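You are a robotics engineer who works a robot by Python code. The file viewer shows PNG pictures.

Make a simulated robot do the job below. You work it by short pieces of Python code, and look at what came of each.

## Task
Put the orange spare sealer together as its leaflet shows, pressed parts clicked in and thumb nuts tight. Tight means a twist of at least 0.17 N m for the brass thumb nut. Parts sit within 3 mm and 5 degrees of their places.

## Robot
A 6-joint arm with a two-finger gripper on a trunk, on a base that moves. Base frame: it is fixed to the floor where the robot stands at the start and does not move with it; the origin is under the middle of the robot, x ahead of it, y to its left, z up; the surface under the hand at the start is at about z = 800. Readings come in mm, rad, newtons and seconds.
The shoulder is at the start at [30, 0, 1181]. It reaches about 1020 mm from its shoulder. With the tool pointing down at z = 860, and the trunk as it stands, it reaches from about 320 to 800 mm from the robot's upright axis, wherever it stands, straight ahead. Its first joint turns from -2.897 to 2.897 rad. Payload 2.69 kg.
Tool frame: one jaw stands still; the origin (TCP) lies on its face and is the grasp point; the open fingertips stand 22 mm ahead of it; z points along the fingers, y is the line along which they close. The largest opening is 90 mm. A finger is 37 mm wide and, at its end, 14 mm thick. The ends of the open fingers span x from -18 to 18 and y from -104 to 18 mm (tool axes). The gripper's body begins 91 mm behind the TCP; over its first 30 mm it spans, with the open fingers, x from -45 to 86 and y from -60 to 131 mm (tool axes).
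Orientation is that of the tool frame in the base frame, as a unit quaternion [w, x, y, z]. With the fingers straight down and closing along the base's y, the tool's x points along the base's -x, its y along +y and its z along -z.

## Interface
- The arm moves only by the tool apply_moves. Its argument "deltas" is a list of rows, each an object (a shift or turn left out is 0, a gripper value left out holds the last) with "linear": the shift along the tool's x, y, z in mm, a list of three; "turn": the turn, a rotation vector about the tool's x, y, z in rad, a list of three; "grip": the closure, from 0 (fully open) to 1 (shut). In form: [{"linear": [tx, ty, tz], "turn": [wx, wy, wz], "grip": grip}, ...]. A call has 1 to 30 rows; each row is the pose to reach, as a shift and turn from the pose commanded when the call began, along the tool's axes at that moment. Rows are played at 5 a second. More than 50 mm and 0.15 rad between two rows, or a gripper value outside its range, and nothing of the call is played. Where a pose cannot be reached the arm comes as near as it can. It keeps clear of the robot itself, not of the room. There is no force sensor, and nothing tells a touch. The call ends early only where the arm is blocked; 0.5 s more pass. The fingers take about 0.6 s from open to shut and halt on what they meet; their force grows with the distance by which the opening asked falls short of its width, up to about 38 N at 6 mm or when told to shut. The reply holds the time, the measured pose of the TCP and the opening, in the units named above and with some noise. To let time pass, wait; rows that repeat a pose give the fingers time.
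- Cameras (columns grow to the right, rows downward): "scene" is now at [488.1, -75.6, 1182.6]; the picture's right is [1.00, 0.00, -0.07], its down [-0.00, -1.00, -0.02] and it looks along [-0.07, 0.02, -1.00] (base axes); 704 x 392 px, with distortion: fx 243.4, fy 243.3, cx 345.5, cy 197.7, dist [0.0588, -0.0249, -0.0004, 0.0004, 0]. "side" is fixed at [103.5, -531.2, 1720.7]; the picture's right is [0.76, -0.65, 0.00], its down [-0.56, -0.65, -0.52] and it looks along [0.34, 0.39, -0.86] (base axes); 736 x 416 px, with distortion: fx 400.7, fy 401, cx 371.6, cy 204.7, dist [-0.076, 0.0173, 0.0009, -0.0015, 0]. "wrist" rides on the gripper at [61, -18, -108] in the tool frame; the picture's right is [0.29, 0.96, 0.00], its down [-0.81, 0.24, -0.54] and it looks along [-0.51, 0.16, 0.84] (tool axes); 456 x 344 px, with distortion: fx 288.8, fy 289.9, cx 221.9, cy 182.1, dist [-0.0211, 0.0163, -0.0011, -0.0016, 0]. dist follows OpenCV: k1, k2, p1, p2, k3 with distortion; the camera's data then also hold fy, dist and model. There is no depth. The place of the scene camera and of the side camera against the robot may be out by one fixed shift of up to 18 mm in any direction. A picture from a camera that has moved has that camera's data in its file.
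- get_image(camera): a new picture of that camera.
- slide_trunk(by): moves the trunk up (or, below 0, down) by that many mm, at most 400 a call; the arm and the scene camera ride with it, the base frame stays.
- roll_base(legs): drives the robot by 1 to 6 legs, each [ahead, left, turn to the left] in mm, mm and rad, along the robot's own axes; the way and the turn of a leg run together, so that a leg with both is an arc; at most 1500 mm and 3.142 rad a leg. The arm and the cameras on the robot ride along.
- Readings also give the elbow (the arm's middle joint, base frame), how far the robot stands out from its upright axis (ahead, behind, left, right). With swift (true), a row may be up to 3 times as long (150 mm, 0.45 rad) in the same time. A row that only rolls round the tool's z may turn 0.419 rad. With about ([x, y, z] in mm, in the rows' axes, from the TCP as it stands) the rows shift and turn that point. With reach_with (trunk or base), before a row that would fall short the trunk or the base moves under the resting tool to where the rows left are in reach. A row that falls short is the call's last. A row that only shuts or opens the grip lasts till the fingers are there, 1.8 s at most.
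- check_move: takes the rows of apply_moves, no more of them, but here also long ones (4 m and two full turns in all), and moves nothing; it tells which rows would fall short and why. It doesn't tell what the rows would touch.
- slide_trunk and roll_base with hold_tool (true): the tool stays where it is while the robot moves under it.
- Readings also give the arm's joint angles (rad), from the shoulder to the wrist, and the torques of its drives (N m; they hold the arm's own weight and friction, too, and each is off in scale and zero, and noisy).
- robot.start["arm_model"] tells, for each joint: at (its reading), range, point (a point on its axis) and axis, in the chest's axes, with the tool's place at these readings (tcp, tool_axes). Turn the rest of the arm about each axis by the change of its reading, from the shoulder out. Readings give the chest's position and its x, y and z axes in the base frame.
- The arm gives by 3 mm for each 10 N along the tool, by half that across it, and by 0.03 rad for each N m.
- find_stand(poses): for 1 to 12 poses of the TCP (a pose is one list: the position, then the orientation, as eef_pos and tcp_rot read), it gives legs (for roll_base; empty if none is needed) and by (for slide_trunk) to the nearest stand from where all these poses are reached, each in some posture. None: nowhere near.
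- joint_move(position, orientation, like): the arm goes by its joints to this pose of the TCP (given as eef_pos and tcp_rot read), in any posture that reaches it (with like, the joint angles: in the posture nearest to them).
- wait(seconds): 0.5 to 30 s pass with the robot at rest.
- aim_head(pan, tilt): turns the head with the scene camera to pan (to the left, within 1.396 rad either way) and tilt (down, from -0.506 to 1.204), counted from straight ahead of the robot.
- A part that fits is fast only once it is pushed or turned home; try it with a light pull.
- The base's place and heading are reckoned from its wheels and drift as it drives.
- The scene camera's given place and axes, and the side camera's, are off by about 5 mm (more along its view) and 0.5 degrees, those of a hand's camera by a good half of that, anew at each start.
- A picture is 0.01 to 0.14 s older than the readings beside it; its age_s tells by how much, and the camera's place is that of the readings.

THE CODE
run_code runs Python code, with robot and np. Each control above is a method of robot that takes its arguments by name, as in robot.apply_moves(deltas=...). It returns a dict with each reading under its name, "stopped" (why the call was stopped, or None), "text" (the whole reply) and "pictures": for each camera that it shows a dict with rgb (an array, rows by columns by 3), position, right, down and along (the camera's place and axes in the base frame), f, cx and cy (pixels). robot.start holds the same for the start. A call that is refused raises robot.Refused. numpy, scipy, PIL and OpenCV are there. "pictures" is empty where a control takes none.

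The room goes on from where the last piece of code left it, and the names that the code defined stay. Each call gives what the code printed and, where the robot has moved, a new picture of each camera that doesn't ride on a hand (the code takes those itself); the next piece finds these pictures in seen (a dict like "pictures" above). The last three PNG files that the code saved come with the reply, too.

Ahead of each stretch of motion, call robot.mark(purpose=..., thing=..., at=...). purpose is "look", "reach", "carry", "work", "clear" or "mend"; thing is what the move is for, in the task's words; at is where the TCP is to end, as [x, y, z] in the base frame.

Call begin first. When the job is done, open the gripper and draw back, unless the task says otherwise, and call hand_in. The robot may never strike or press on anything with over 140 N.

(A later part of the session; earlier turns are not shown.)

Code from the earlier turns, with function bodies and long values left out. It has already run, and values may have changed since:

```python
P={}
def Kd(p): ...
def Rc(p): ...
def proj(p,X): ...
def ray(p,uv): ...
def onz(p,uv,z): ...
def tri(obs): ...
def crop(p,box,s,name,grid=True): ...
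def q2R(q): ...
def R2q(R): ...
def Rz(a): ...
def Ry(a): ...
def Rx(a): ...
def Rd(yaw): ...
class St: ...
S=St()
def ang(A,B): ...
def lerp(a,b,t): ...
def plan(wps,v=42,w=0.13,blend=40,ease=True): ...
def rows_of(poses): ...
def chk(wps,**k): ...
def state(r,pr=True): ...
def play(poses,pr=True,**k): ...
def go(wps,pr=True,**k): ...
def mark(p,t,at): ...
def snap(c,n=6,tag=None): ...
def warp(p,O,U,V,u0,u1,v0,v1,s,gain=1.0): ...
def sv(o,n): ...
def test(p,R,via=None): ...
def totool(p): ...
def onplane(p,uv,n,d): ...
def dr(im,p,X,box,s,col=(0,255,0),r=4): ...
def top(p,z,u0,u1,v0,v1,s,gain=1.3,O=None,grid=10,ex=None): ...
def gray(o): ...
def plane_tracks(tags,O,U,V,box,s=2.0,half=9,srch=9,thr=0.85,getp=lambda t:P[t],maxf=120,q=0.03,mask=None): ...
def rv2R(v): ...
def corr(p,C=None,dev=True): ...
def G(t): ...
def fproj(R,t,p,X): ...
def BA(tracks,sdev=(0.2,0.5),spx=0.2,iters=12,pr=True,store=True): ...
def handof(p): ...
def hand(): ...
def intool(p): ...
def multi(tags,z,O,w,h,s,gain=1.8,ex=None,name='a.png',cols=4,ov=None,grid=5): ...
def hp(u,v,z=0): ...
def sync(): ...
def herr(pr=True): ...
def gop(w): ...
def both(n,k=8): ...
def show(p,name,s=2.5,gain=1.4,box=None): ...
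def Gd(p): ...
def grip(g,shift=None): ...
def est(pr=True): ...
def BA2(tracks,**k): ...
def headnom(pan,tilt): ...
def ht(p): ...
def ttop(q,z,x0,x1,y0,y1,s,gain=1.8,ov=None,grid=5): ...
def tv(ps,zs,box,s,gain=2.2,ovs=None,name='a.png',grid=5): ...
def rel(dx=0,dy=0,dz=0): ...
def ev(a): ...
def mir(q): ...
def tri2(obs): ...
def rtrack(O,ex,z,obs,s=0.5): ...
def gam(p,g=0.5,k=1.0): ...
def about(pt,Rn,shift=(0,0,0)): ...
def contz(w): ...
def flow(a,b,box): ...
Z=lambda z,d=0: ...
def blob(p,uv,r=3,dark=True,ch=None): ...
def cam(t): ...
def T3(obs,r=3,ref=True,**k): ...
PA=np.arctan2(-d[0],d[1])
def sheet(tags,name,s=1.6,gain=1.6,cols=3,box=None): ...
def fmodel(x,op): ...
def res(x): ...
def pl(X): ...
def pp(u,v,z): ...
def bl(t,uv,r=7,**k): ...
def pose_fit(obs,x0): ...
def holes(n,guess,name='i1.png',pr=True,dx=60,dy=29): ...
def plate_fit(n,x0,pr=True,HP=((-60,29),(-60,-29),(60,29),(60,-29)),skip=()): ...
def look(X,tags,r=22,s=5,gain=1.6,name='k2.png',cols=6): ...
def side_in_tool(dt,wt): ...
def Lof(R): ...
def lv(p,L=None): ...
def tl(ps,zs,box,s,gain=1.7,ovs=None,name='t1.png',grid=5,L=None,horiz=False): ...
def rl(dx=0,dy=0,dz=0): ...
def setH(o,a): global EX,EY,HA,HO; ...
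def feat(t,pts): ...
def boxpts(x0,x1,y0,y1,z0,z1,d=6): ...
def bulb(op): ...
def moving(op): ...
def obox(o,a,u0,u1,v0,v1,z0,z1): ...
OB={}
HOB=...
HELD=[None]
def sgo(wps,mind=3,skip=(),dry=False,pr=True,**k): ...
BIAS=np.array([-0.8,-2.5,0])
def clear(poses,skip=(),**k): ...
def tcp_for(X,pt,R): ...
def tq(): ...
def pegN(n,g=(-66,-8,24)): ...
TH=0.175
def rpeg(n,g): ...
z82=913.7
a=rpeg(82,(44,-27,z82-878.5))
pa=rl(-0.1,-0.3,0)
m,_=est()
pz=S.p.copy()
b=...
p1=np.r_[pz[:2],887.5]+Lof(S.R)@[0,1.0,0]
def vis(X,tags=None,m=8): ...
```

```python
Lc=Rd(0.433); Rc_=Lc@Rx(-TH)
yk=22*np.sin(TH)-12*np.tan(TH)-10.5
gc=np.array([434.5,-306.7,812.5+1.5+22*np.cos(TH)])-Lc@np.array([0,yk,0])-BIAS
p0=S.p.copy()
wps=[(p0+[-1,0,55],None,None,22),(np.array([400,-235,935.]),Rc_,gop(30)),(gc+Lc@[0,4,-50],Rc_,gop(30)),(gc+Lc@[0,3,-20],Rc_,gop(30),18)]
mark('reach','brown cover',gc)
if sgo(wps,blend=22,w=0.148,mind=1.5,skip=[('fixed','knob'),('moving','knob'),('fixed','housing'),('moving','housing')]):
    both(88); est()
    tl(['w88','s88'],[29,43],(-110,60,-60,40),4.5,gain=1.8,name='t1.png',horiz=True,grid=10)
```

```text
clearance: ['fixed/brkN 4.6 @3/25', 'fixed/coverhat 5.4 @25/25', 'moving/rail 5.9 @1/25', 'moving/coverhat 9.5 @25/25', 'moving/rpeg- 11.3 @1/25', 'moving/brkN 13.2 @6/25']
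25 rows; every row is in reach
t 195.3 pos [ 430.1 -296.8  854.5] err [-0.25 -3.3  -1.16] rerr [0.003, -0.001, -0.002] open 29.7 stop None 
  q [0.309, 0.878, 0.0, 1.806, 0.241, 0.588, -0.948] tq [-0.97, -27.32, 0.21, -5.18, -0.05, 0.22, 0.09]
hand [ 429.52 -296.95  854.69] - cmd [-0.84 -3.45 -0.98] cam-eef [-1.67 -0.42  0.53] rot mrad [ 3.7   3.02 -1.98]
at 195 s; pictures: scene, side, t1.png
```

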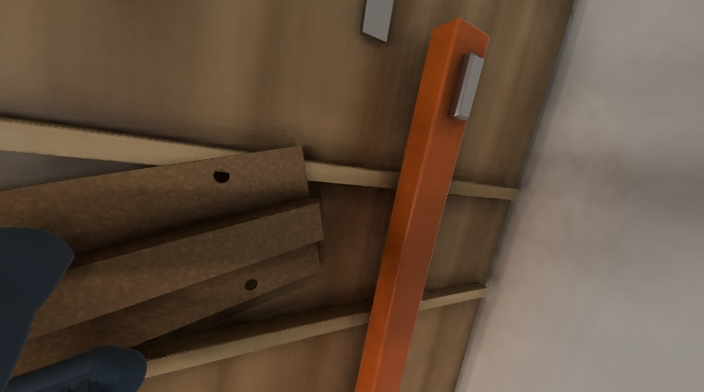

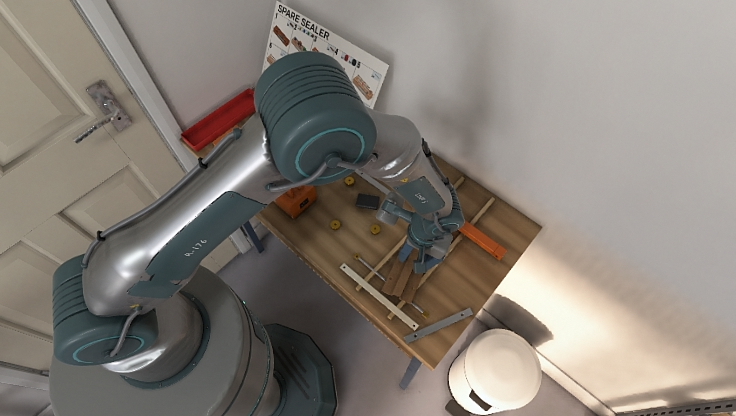

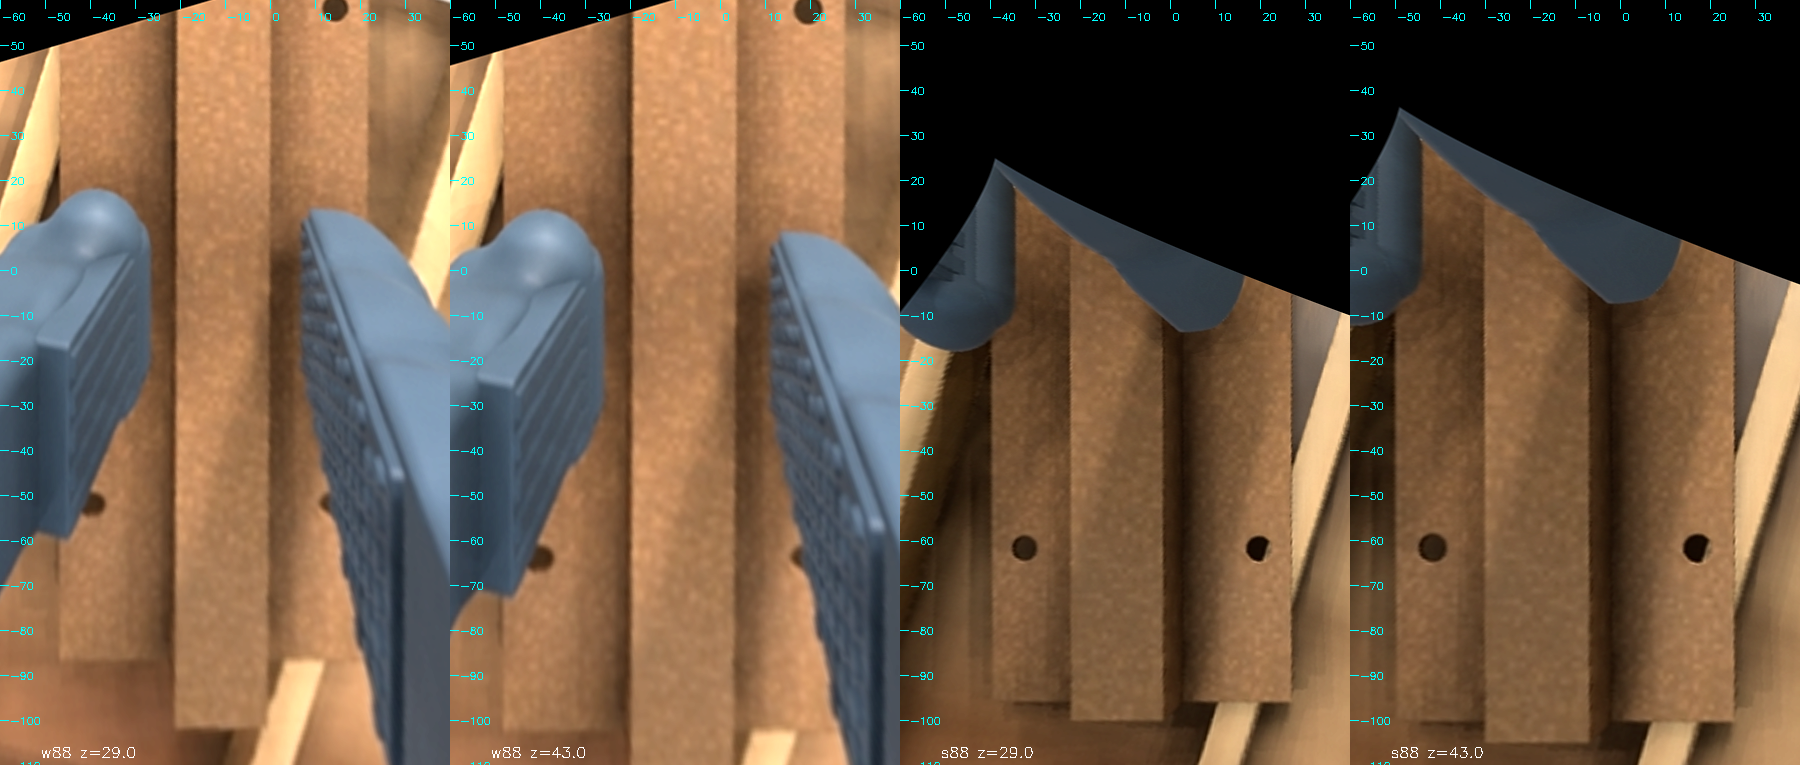

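```python
Rn=Lof(S.R)@Rz(-0.005)@Rx(-TH)
p1=rl(-1.8,-2.3,18.7)
go([(rl(-1.8,-0.6,13),Rn,None,10),(rl(-1.8,-1.5,18.7),Rn,None,6)],blend=3,pr=False)
play([(p1,S.R,gop(25)),(p1,S.R,gop(20)),(p1,S.R,gop(16)),(p1,S.R,1.0)])
both(89); est()
tl(['w89','s89'],[9,23],(-110,60,-60,40),4.5,gain=1.8,name='t1.png',horiz=True,grid=10)
```

```text
t 197.8 pos [ 432.8 -294.9  837. ] err [-0.15 -0.07  0.04] rerr [0.006, 0.005, 0.001] open 19.0 stop None 
  q [0.307, 0.922, 0.0, 1.782, 0.246, 0.576, -0.962] tq [-0.85, -25.81, -0.06, -5.19, 0.25, 0.13, -0.03]
hand [ 432.18 -295.5   837.14] - cmd [-0.77 -0.67  0.17] cam-eef [-1.78 -1.71  0.4 ] rot mrad [7.22 6.89 1.69]
at 198 s; pictures: scene, side, t1.png
```

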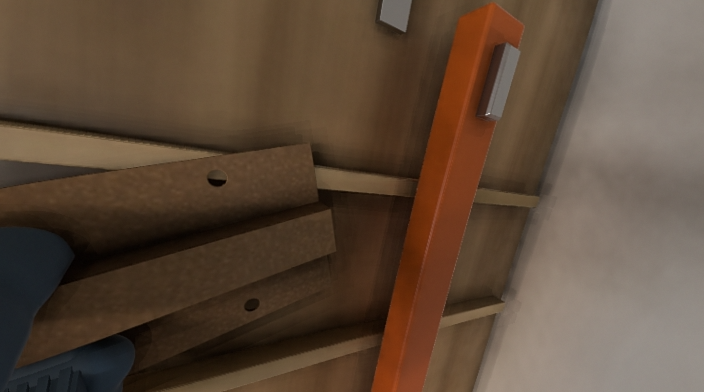

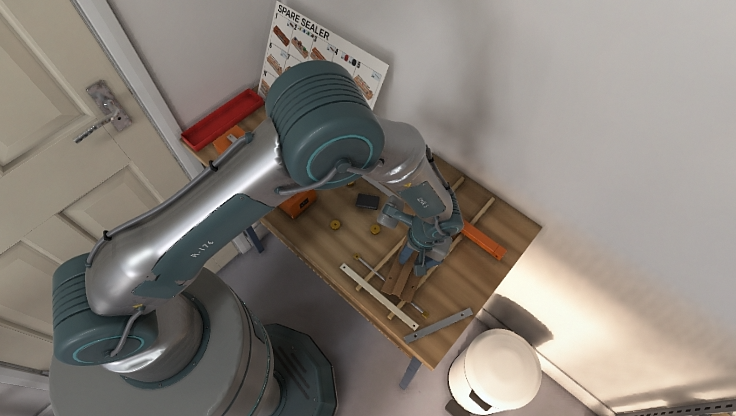

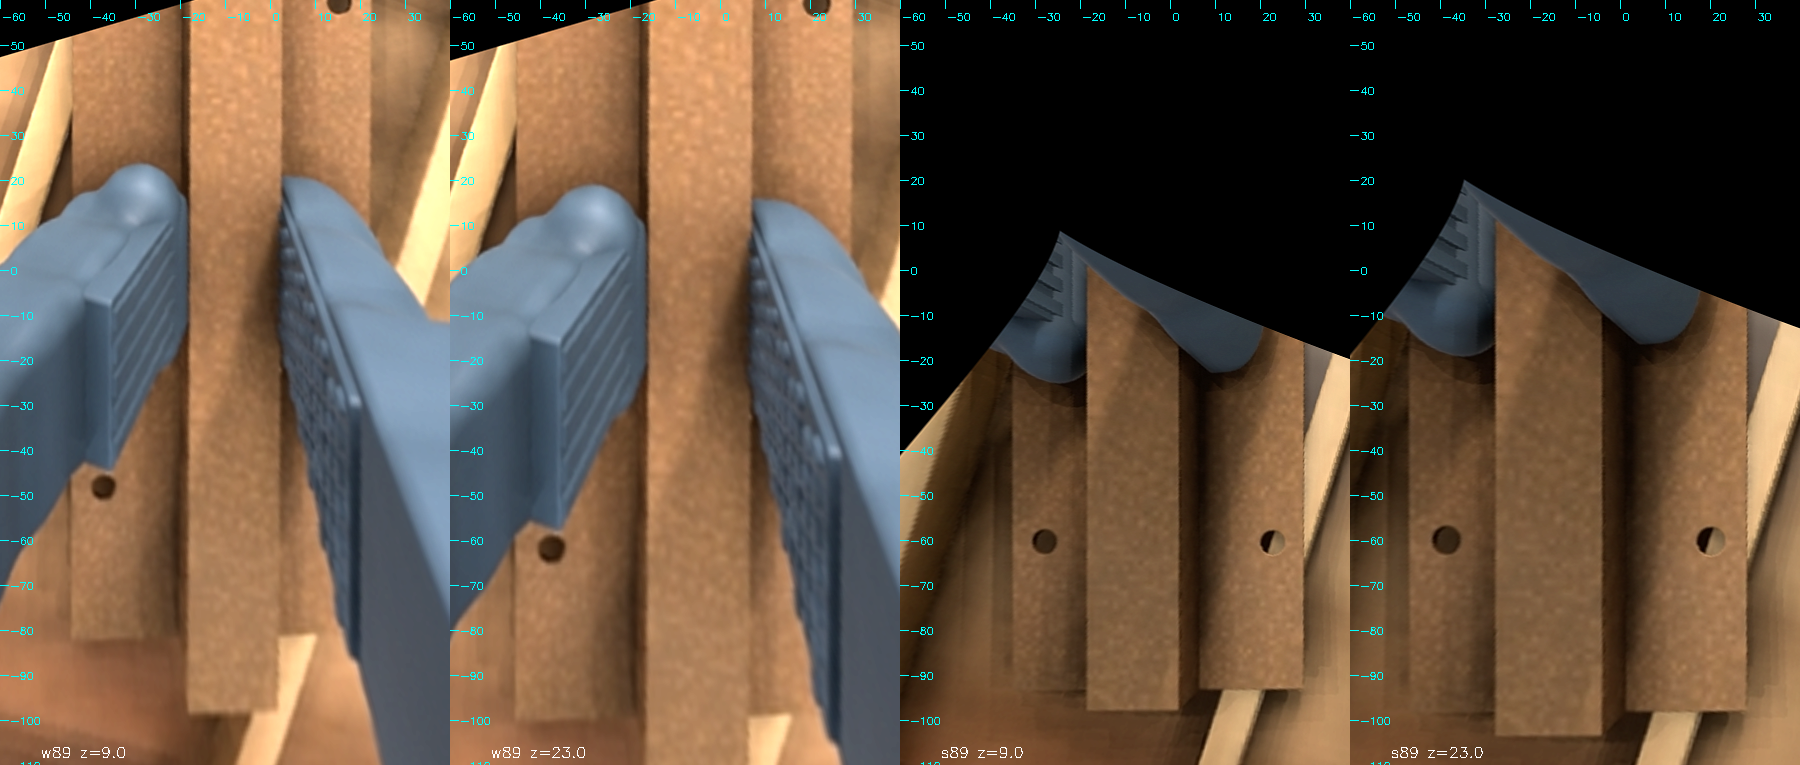

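```python
cb=Rx(TH)@np.array([0,-8.5,23.3])
HELD[0]=cb+np.vstack([boxpts(-99,99,-37,37,-1,0,12),boxpts(-99,99,-10.5,10.5,-14.5,-14,12)])@Rx(TH).T
OB.pop('cover'); OB.pop('coverhat')
OB['cream']=obox((317.7,-316),0.149,-8,8,-115,115,811,814); OB['wire']=obox((357,-314.4),0.13,-3,3,-114,114,811,813)
Lp=Rd(np.pi/2+PA); Rp_=Lp@Rx(-TH)
fin=tcp_for(pp(-205,-18.5,811.2),cb,Rp_)
mark('carry','brown cover',fin)
wps=[(S.p+[0,0,16],None,None,9),(fin+[0,0,18],Rp_,None),(fin,Rp_,None,7)]
if sgo(wps,blend=6,w=0.145,mind=1,skip=[('held','bat1'),('held','bat2'),('held','wire'),('held','cream')]):
    both(90); est()
    tl(['w90','s90'],[9,22.3],(-110,60,-60,40),4.5,gain=1.8,name='t1.png',horiz=True,grid=10)
```

```text
clearance: ['held/nut3 9.4 @13/13', 'held/table 9.7 @13/13', 'fixed/table 11.3 @13/13', 'moving/table 11.5 @13/13', 'moving/bat2 18.5 @1/13', 'fixed/bat1 19.6 @1/13']
13 rows; every row is in reach
t 200.9 pos [ 462.4 -297.5  834.5] err [-1.52 -1.4   0.  ] rerr [0.005, 0.004, -0.005] open 19.0 stop None 
  q [0.211, 0.979, 0.0, 1.628, -0.082, 0.702, -1.833] tq [-0.95, -25.44, -0.19, -4.62, -0.18, 0.15, -0.1]
hand [ 462.78 -297.47  835.09] - cmd [-1.13 -1.37  0.59] cam-eef [1.1  0.08 1.68] rot mrad [ 2.7   2.08 -5.1 ]
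at 201 s; pictures: scene, side, t1.png
```

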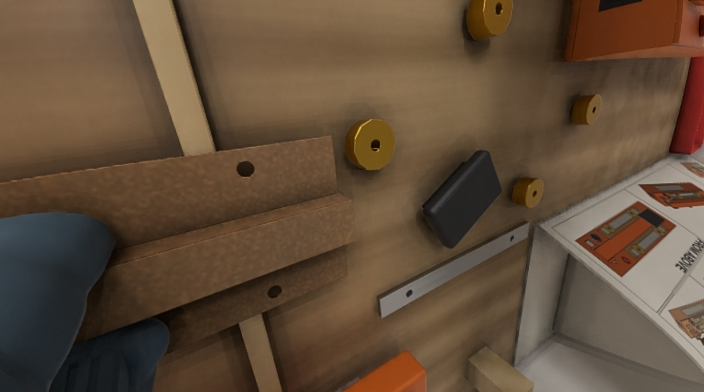

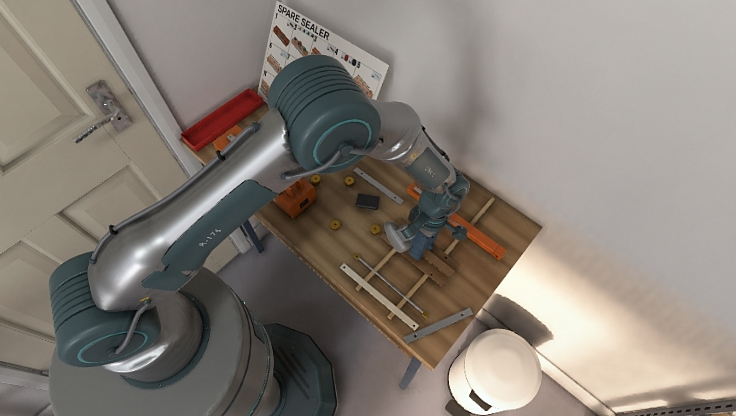

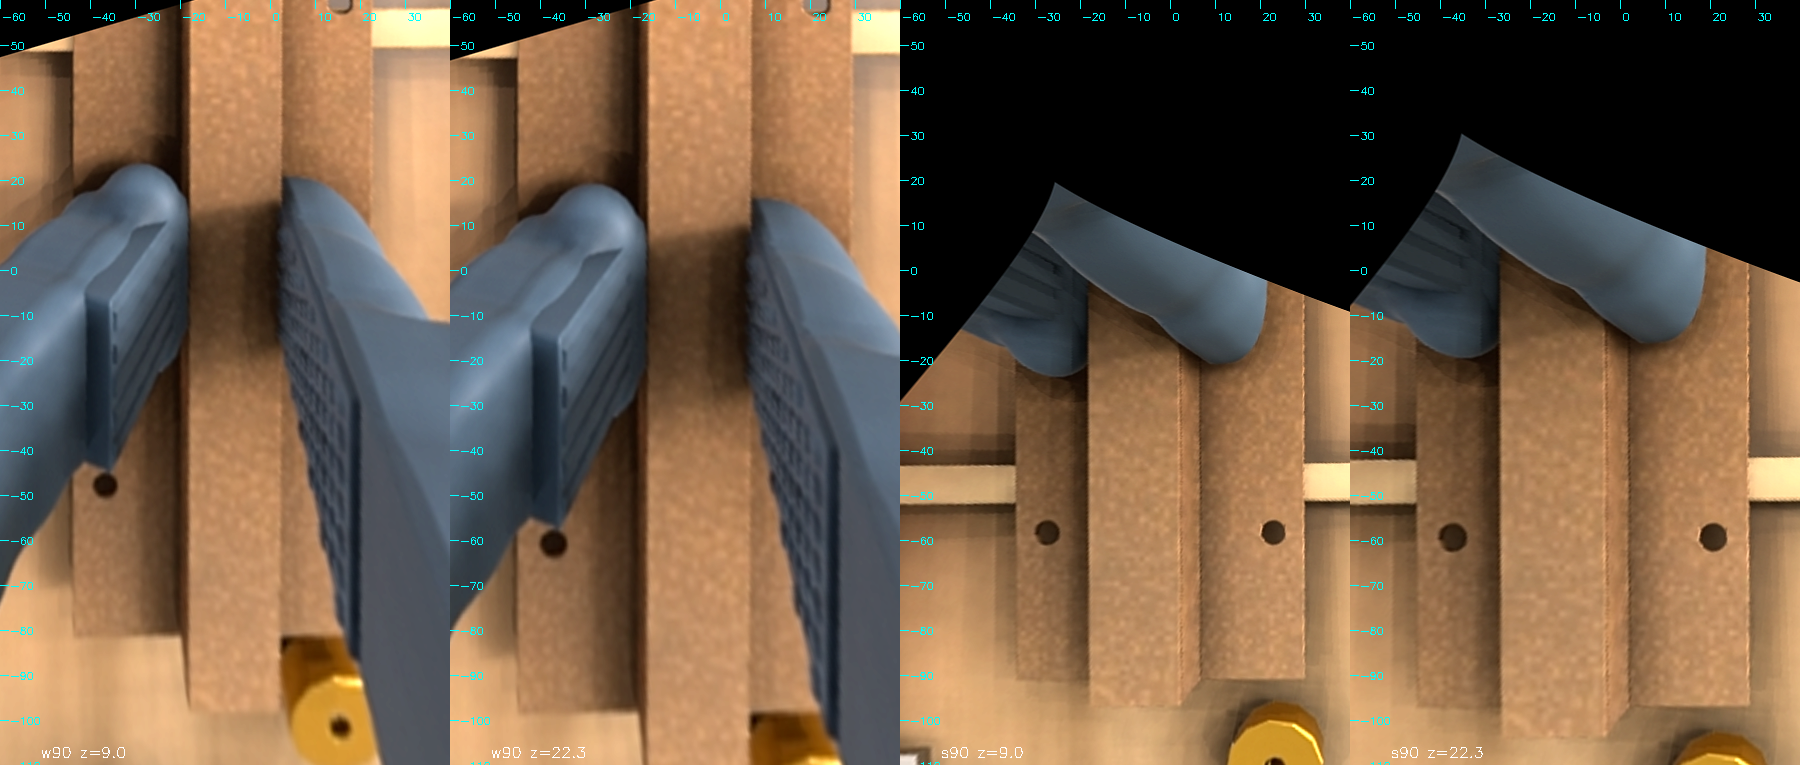

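```python
m,R=est(False); CV=m+Lof(S.R)@np.array([0,-8.3,22.3]); CVA=PA-0.003; print(CV)
mark('clear','brown cover',S.p+[0,0,30])
p1=rl(0,1.2,0)
play([(S.p,S.R,gop(26)),(p1,S.R,gop(27))],pr=False)
HELD[0]=None
OB['cover']=obox(CV,CVA,-37,37,-99,99,811,813); OB['coverhat']=obox(CV,CVA,-10.5,10.5,-99,99,811,827)
TS=0.227
Ls=Rd(np.pi/2+0.149); Rs=Ls@Rx(-TS)
ys=22*np.sin(TS)-9.5*np.tan(TS)-8
gs=np.array([317.7,-316,812.8+12.9])-Ls@np.array([0,ys,0])-BIAS; print(ys,gs)
wps=[(S.p+[-1,0,30],None,None,18),(gs+Ls@[0,1,-40],Rs,gop(22)),(gs+Ls@[0,2.5,-17],Rs,gop(22),16)]
mark('reach','cream strip',gs)
if sgo(wps,blend=14,mind=1,skip=[('fixed','cover'),('moving','cover'),('fixed','coverhat'),('moving','coverhat')]):
    both(91); est()
    show(P['w91'],'h1.png',2.5,1.4); show(P['s91'],'h2.png',2,1.6)
    tl(['w91','s91'],[28.5],(-125,60,-70,25),6,gain=1.3,name='t1.png',horiz=True,grid=10)
```

```text
[ 471.02 -296.45  812.79]
-5.243099433139045 [ 313.31 -314.28  825.7 ]
clearance: ['fixed/cream 8.6 @8/8', 'moving/wire 10.5 @8/8', 'moving/cream 11.1 @8/8', 'moving/table 17.2 @8/8', 'fixed/table 19.8 @8/8']
8 rows; every row is in reach
t 203.7 pos [ 308.9 -315.7  840.3] err [-1.94 -1.05 -2.4 ] rerr [0.004, -0.004, -0.001] open 22.1 stop None 
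  q [0.309, 0.817, 0.0, 2.087, -0.218, 0.447, -1.82] tq [-0.42, -23.65, 0.32, -2.52, -0.13, 0.4, 0.1]
hand [ 309.08 -315.63  840.95] - cmd [-1.76 -0.98 -1.75] cam-eef [0.51 0.2  1.86] rot mrad [ 4.42 -3.35  0.29]
at 204 s; pictures: scene, side, h1.png, h2.png, t1.png
```

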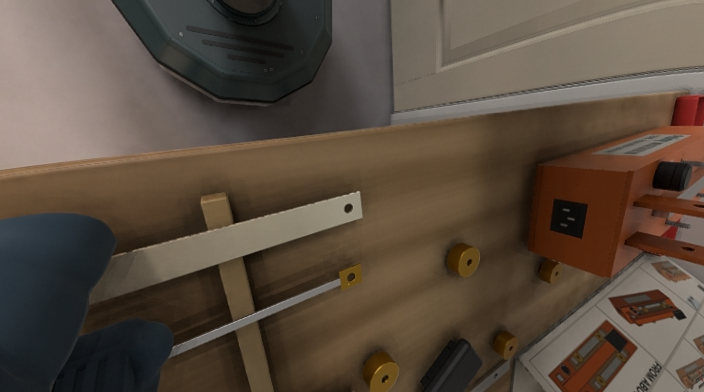

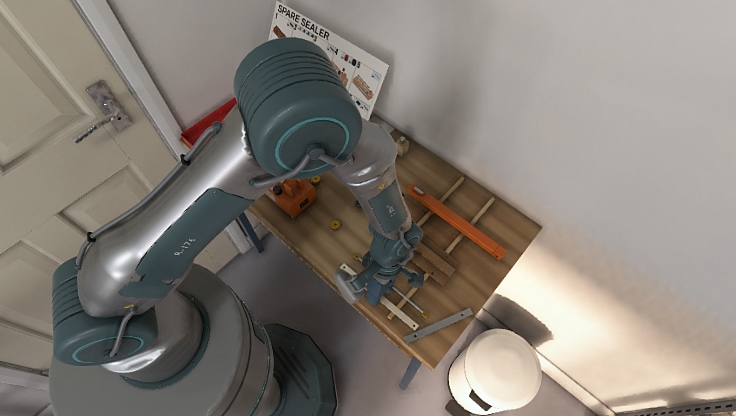

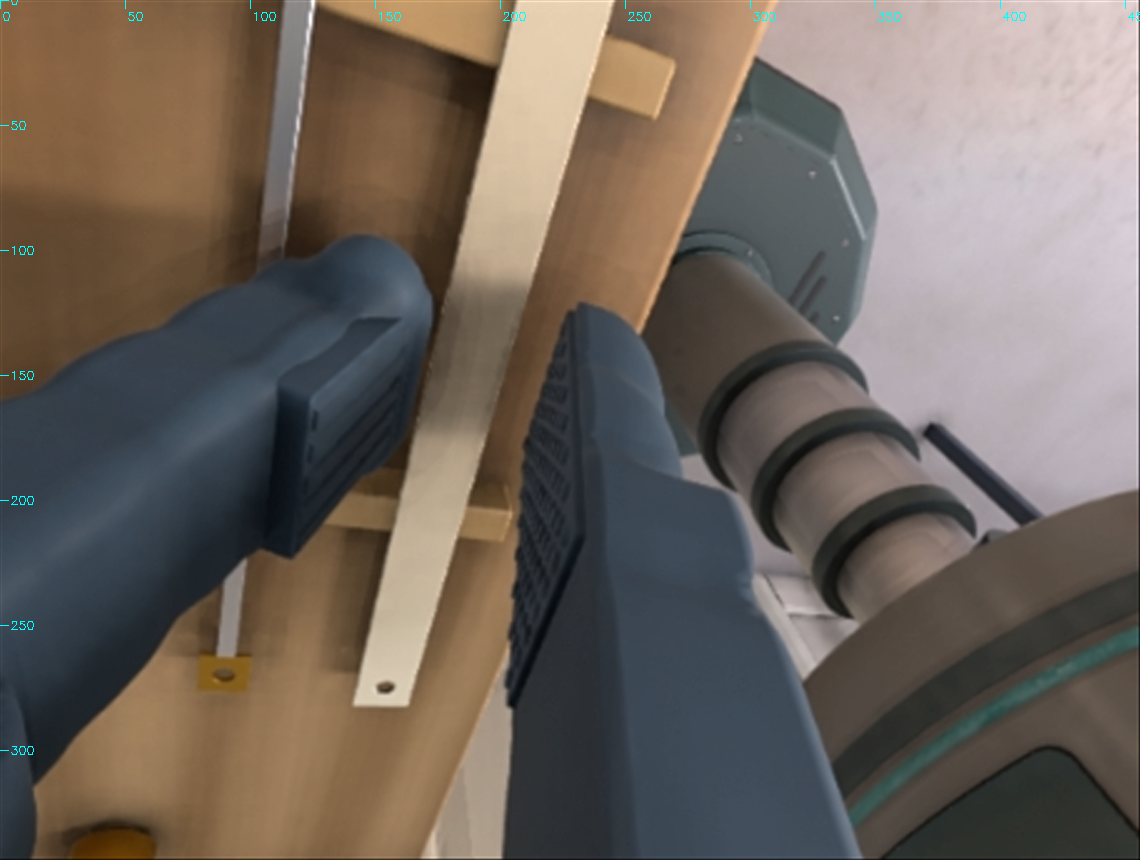

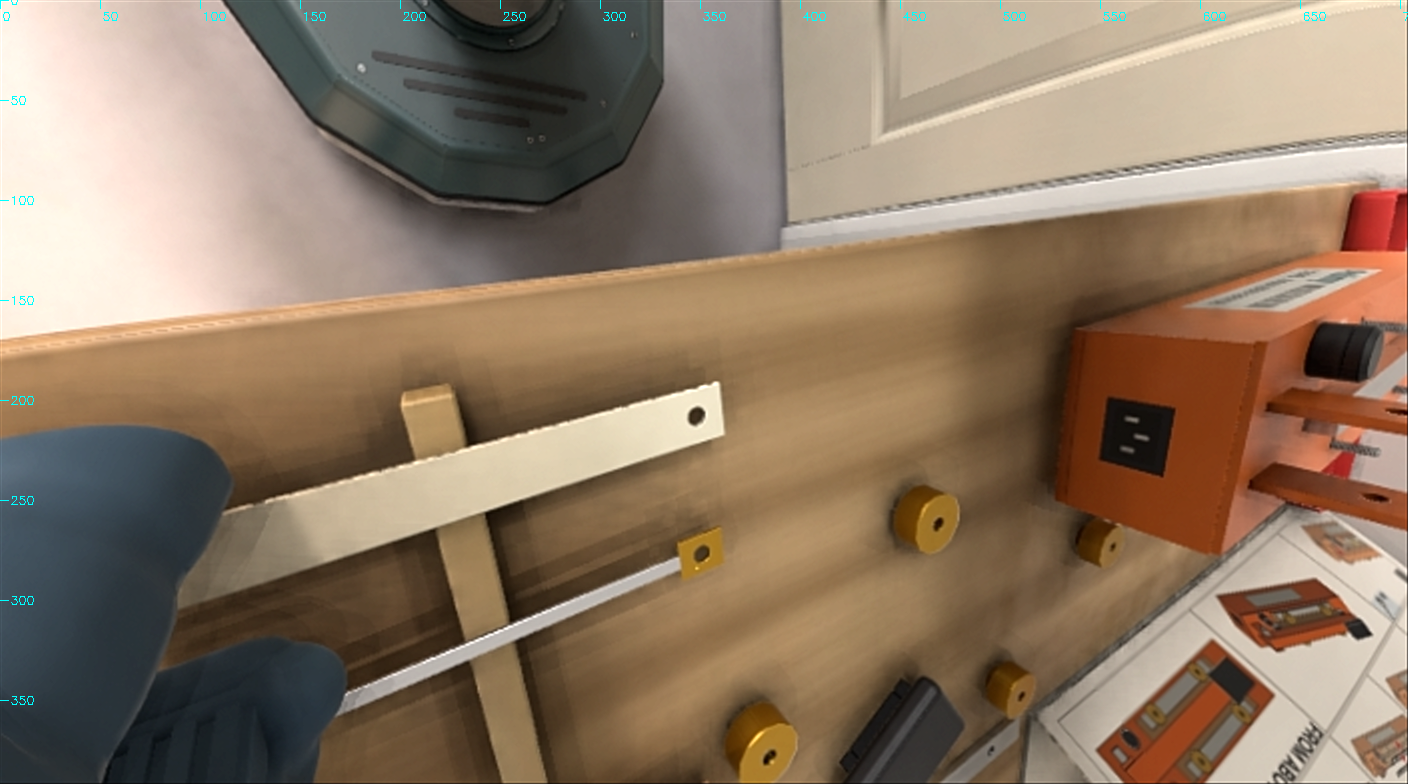

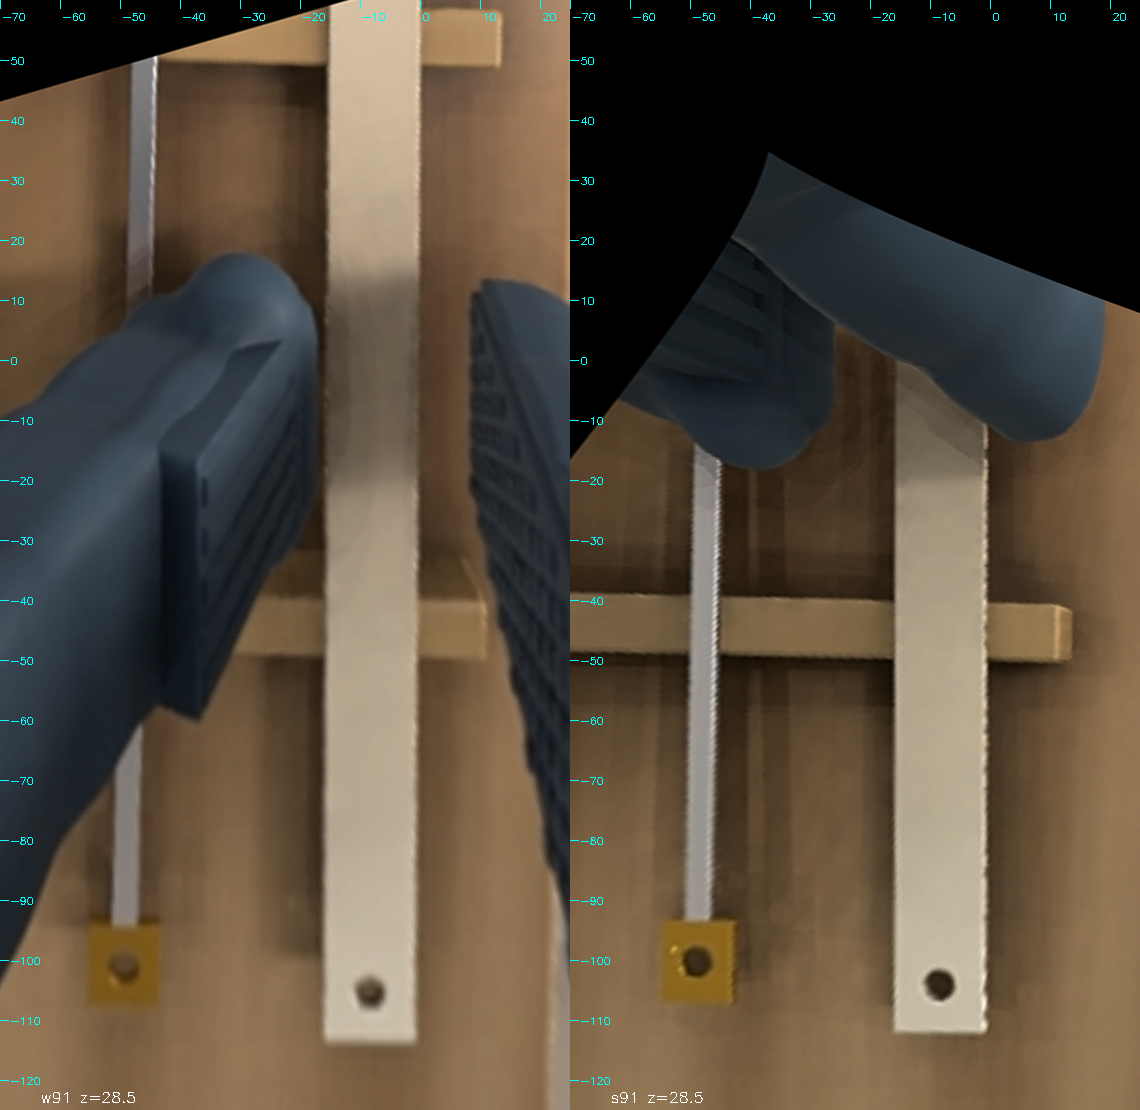

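```python
Rn=Lof(S.R)@Rz(-0.004)@Rx(-TS)
p1=rl(2.5,-3.4,15.2)
go([(rl(2.5,-1.8,10),Rn,None,9),(rl(2.5,-2.6,15.2),Rn,None,6)],blend=3,pr=False)
play([(p1,S.R,gop(18.5)),(p1,S.R,gop(14)),(p1,S.R,gop(10))])
both(92); est()
tl(['w92','s92'],[12.3],(-125,60,-50,25),6,gain=1.3,name='t1.png',horiz=True,grid=10)
```

```text
t 205.8 pos [ 314.3 -317.8  828.7] err [-0.28 -1.18  1.2 ] rerr [0.007, -0.003, -0.006] open 10.1 stop None 
  q [0.312, 0.853, 0.0, 2.061, -0.223, 0.436, -1.819] tq [-1.05, -22.62, -0.01, -2.1, 0.14, 0.36, 0.03]
hand [ 314.05 -318.28  828.56] - cmd [-0.52 -1.66  1.06] cam-eef [-0.7  -1.37 -0.41] rot mrad [ 6.17 -4.56 -4.8 ]
at 206 s; pictures: scene, side, t1.png
```

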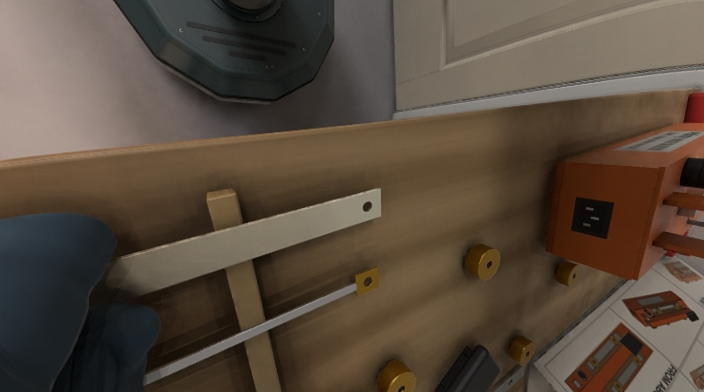

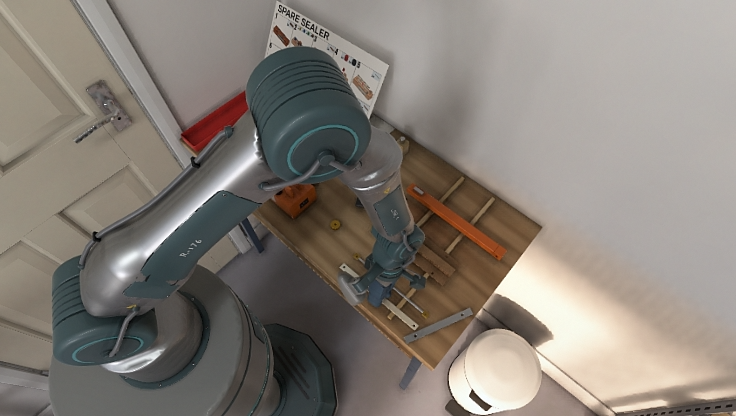

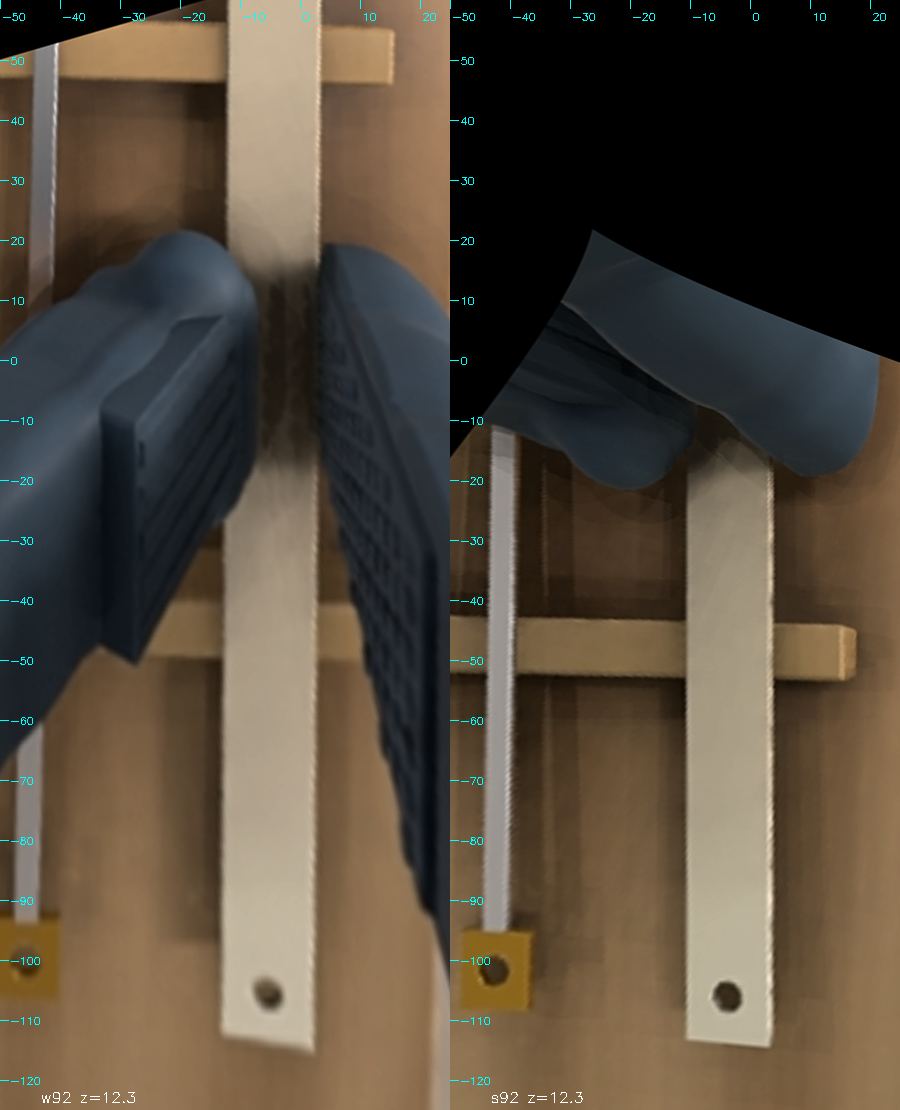

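```python
look(S.p+Lof(S.R)@np.array([-108,-22,14]),['w91','w92','s91','s92'],r=26,s=9,gain=1.2,name='t1.png')
look(S.p+Lof(S.R)@np.array([0,-10,10]),['w91','w92','s92','s89'],r=26,s=9,gain=2.2,name='t2.png')
show(P['s89'],'t3.png',8,3.0,box=(0,290,170,392))
```

```text
at 206 s; pictures: t1.png, t2.png, t3.png
```

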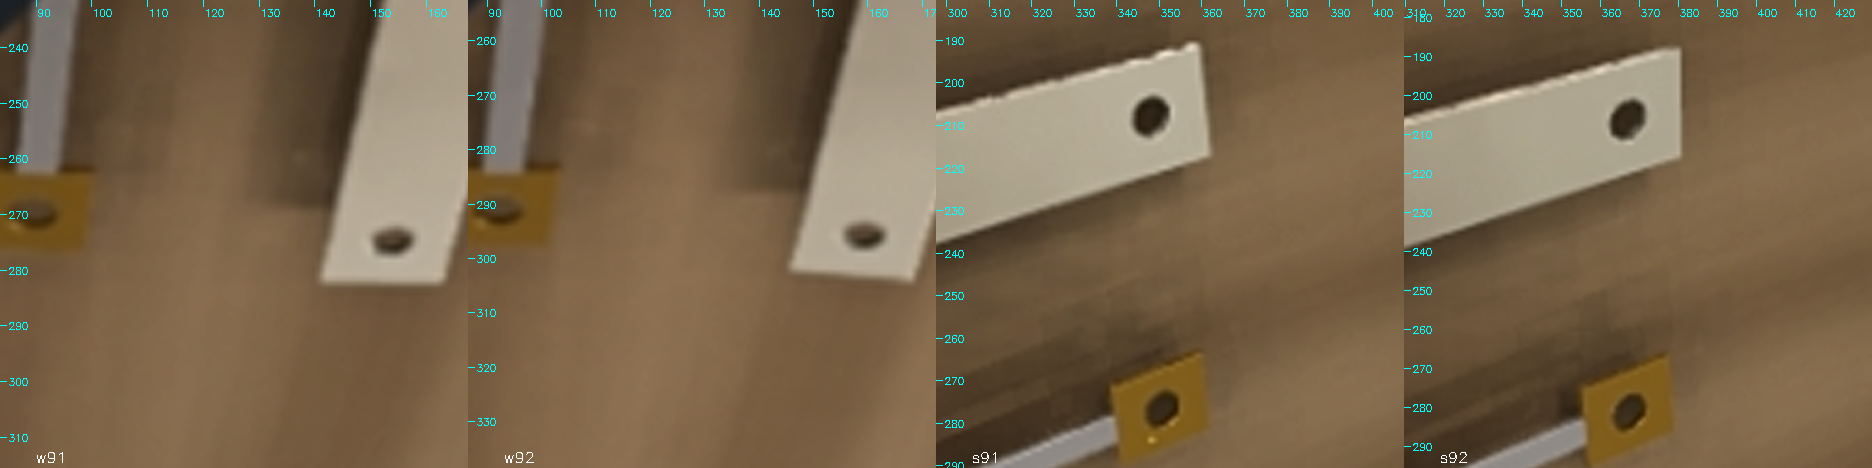

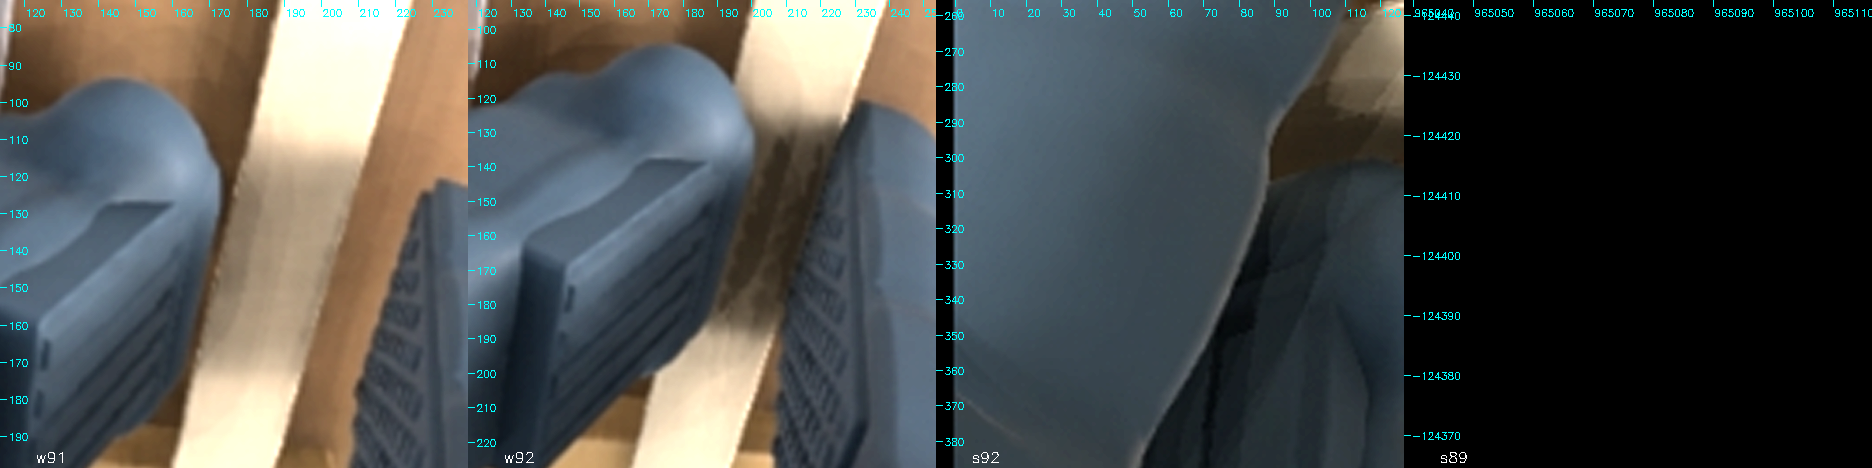

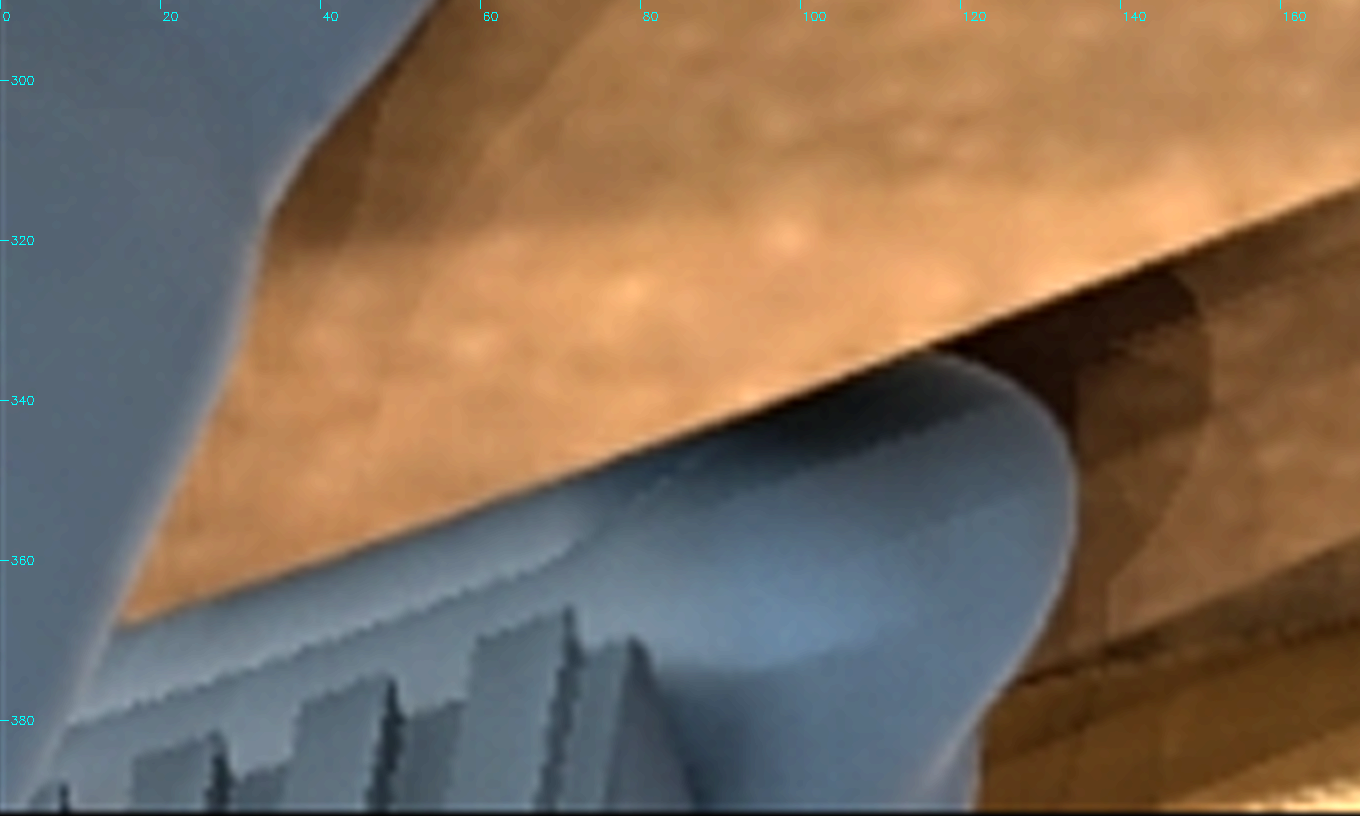

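```python
sheet(['s88','s91','s65','s80'],'u1.png',5,2.6,cols=2,box=(20,300,200,392))
sheet(['w88','w91','w65','w80'],'u2.png',5,1.6,cols=4,box=(110,85,200,195))
w1,s1_,w2,s2_=lv(P['w91']),lv(P['s91']),lv(P['w92']),lv(P['s92'])
print('eye91',tri([(w1,(89.7,269.8)),(s1_,(350.8,276.5))]),'eye92',tri([(w2,(92.3,291)),(s2_,(367.5,281))]))
print('hole91',tri([(w1,(154,274.7)),(s1_,(348,207.5))]),'hole92',tri([(w2,(159.3,295.7)),(s2_,(367,206))]))
print('corners91',tri([(w1,(140.8,282)),(s1_,(362,217))]),tri([(w1,(163.3,282.3)),(s1_,(359.3,190.7))]))
print('corners92',tri([(w2,(145.5,302)),(s2_,(380.5,215.5))]),tri([(w2,(168.5,304.3)),(s2_,(380.3,187.7))]))
```

```text
eye91 (array([-100.51,  -49.05,   28.35]), [0.3, 0.3]) eye92 (array([-103.88,  -45.68,   15.45]), [0.37, 0.37])
hole91 (array([-104.11,   -8.35,   27.96]), [0.35, 0.35]) hole92 (array([-107.49,   -4.75,   14.04]), [0.38, 0.38])
corners91 (array([-111.86,  -16.03,   27.9 ]), [0.43, 0.43]) (array([-111.57,   -0.74,   27.32]), [0.3, 0.3])
corners92 (array([-115.51,  -12.34,   15.08]), [0.55, 0.55]) (array([-115.1 ,    2.75,   12.65]), [0.5, 0.5])
at 206 s; pictures: u1.png, u2.png
```

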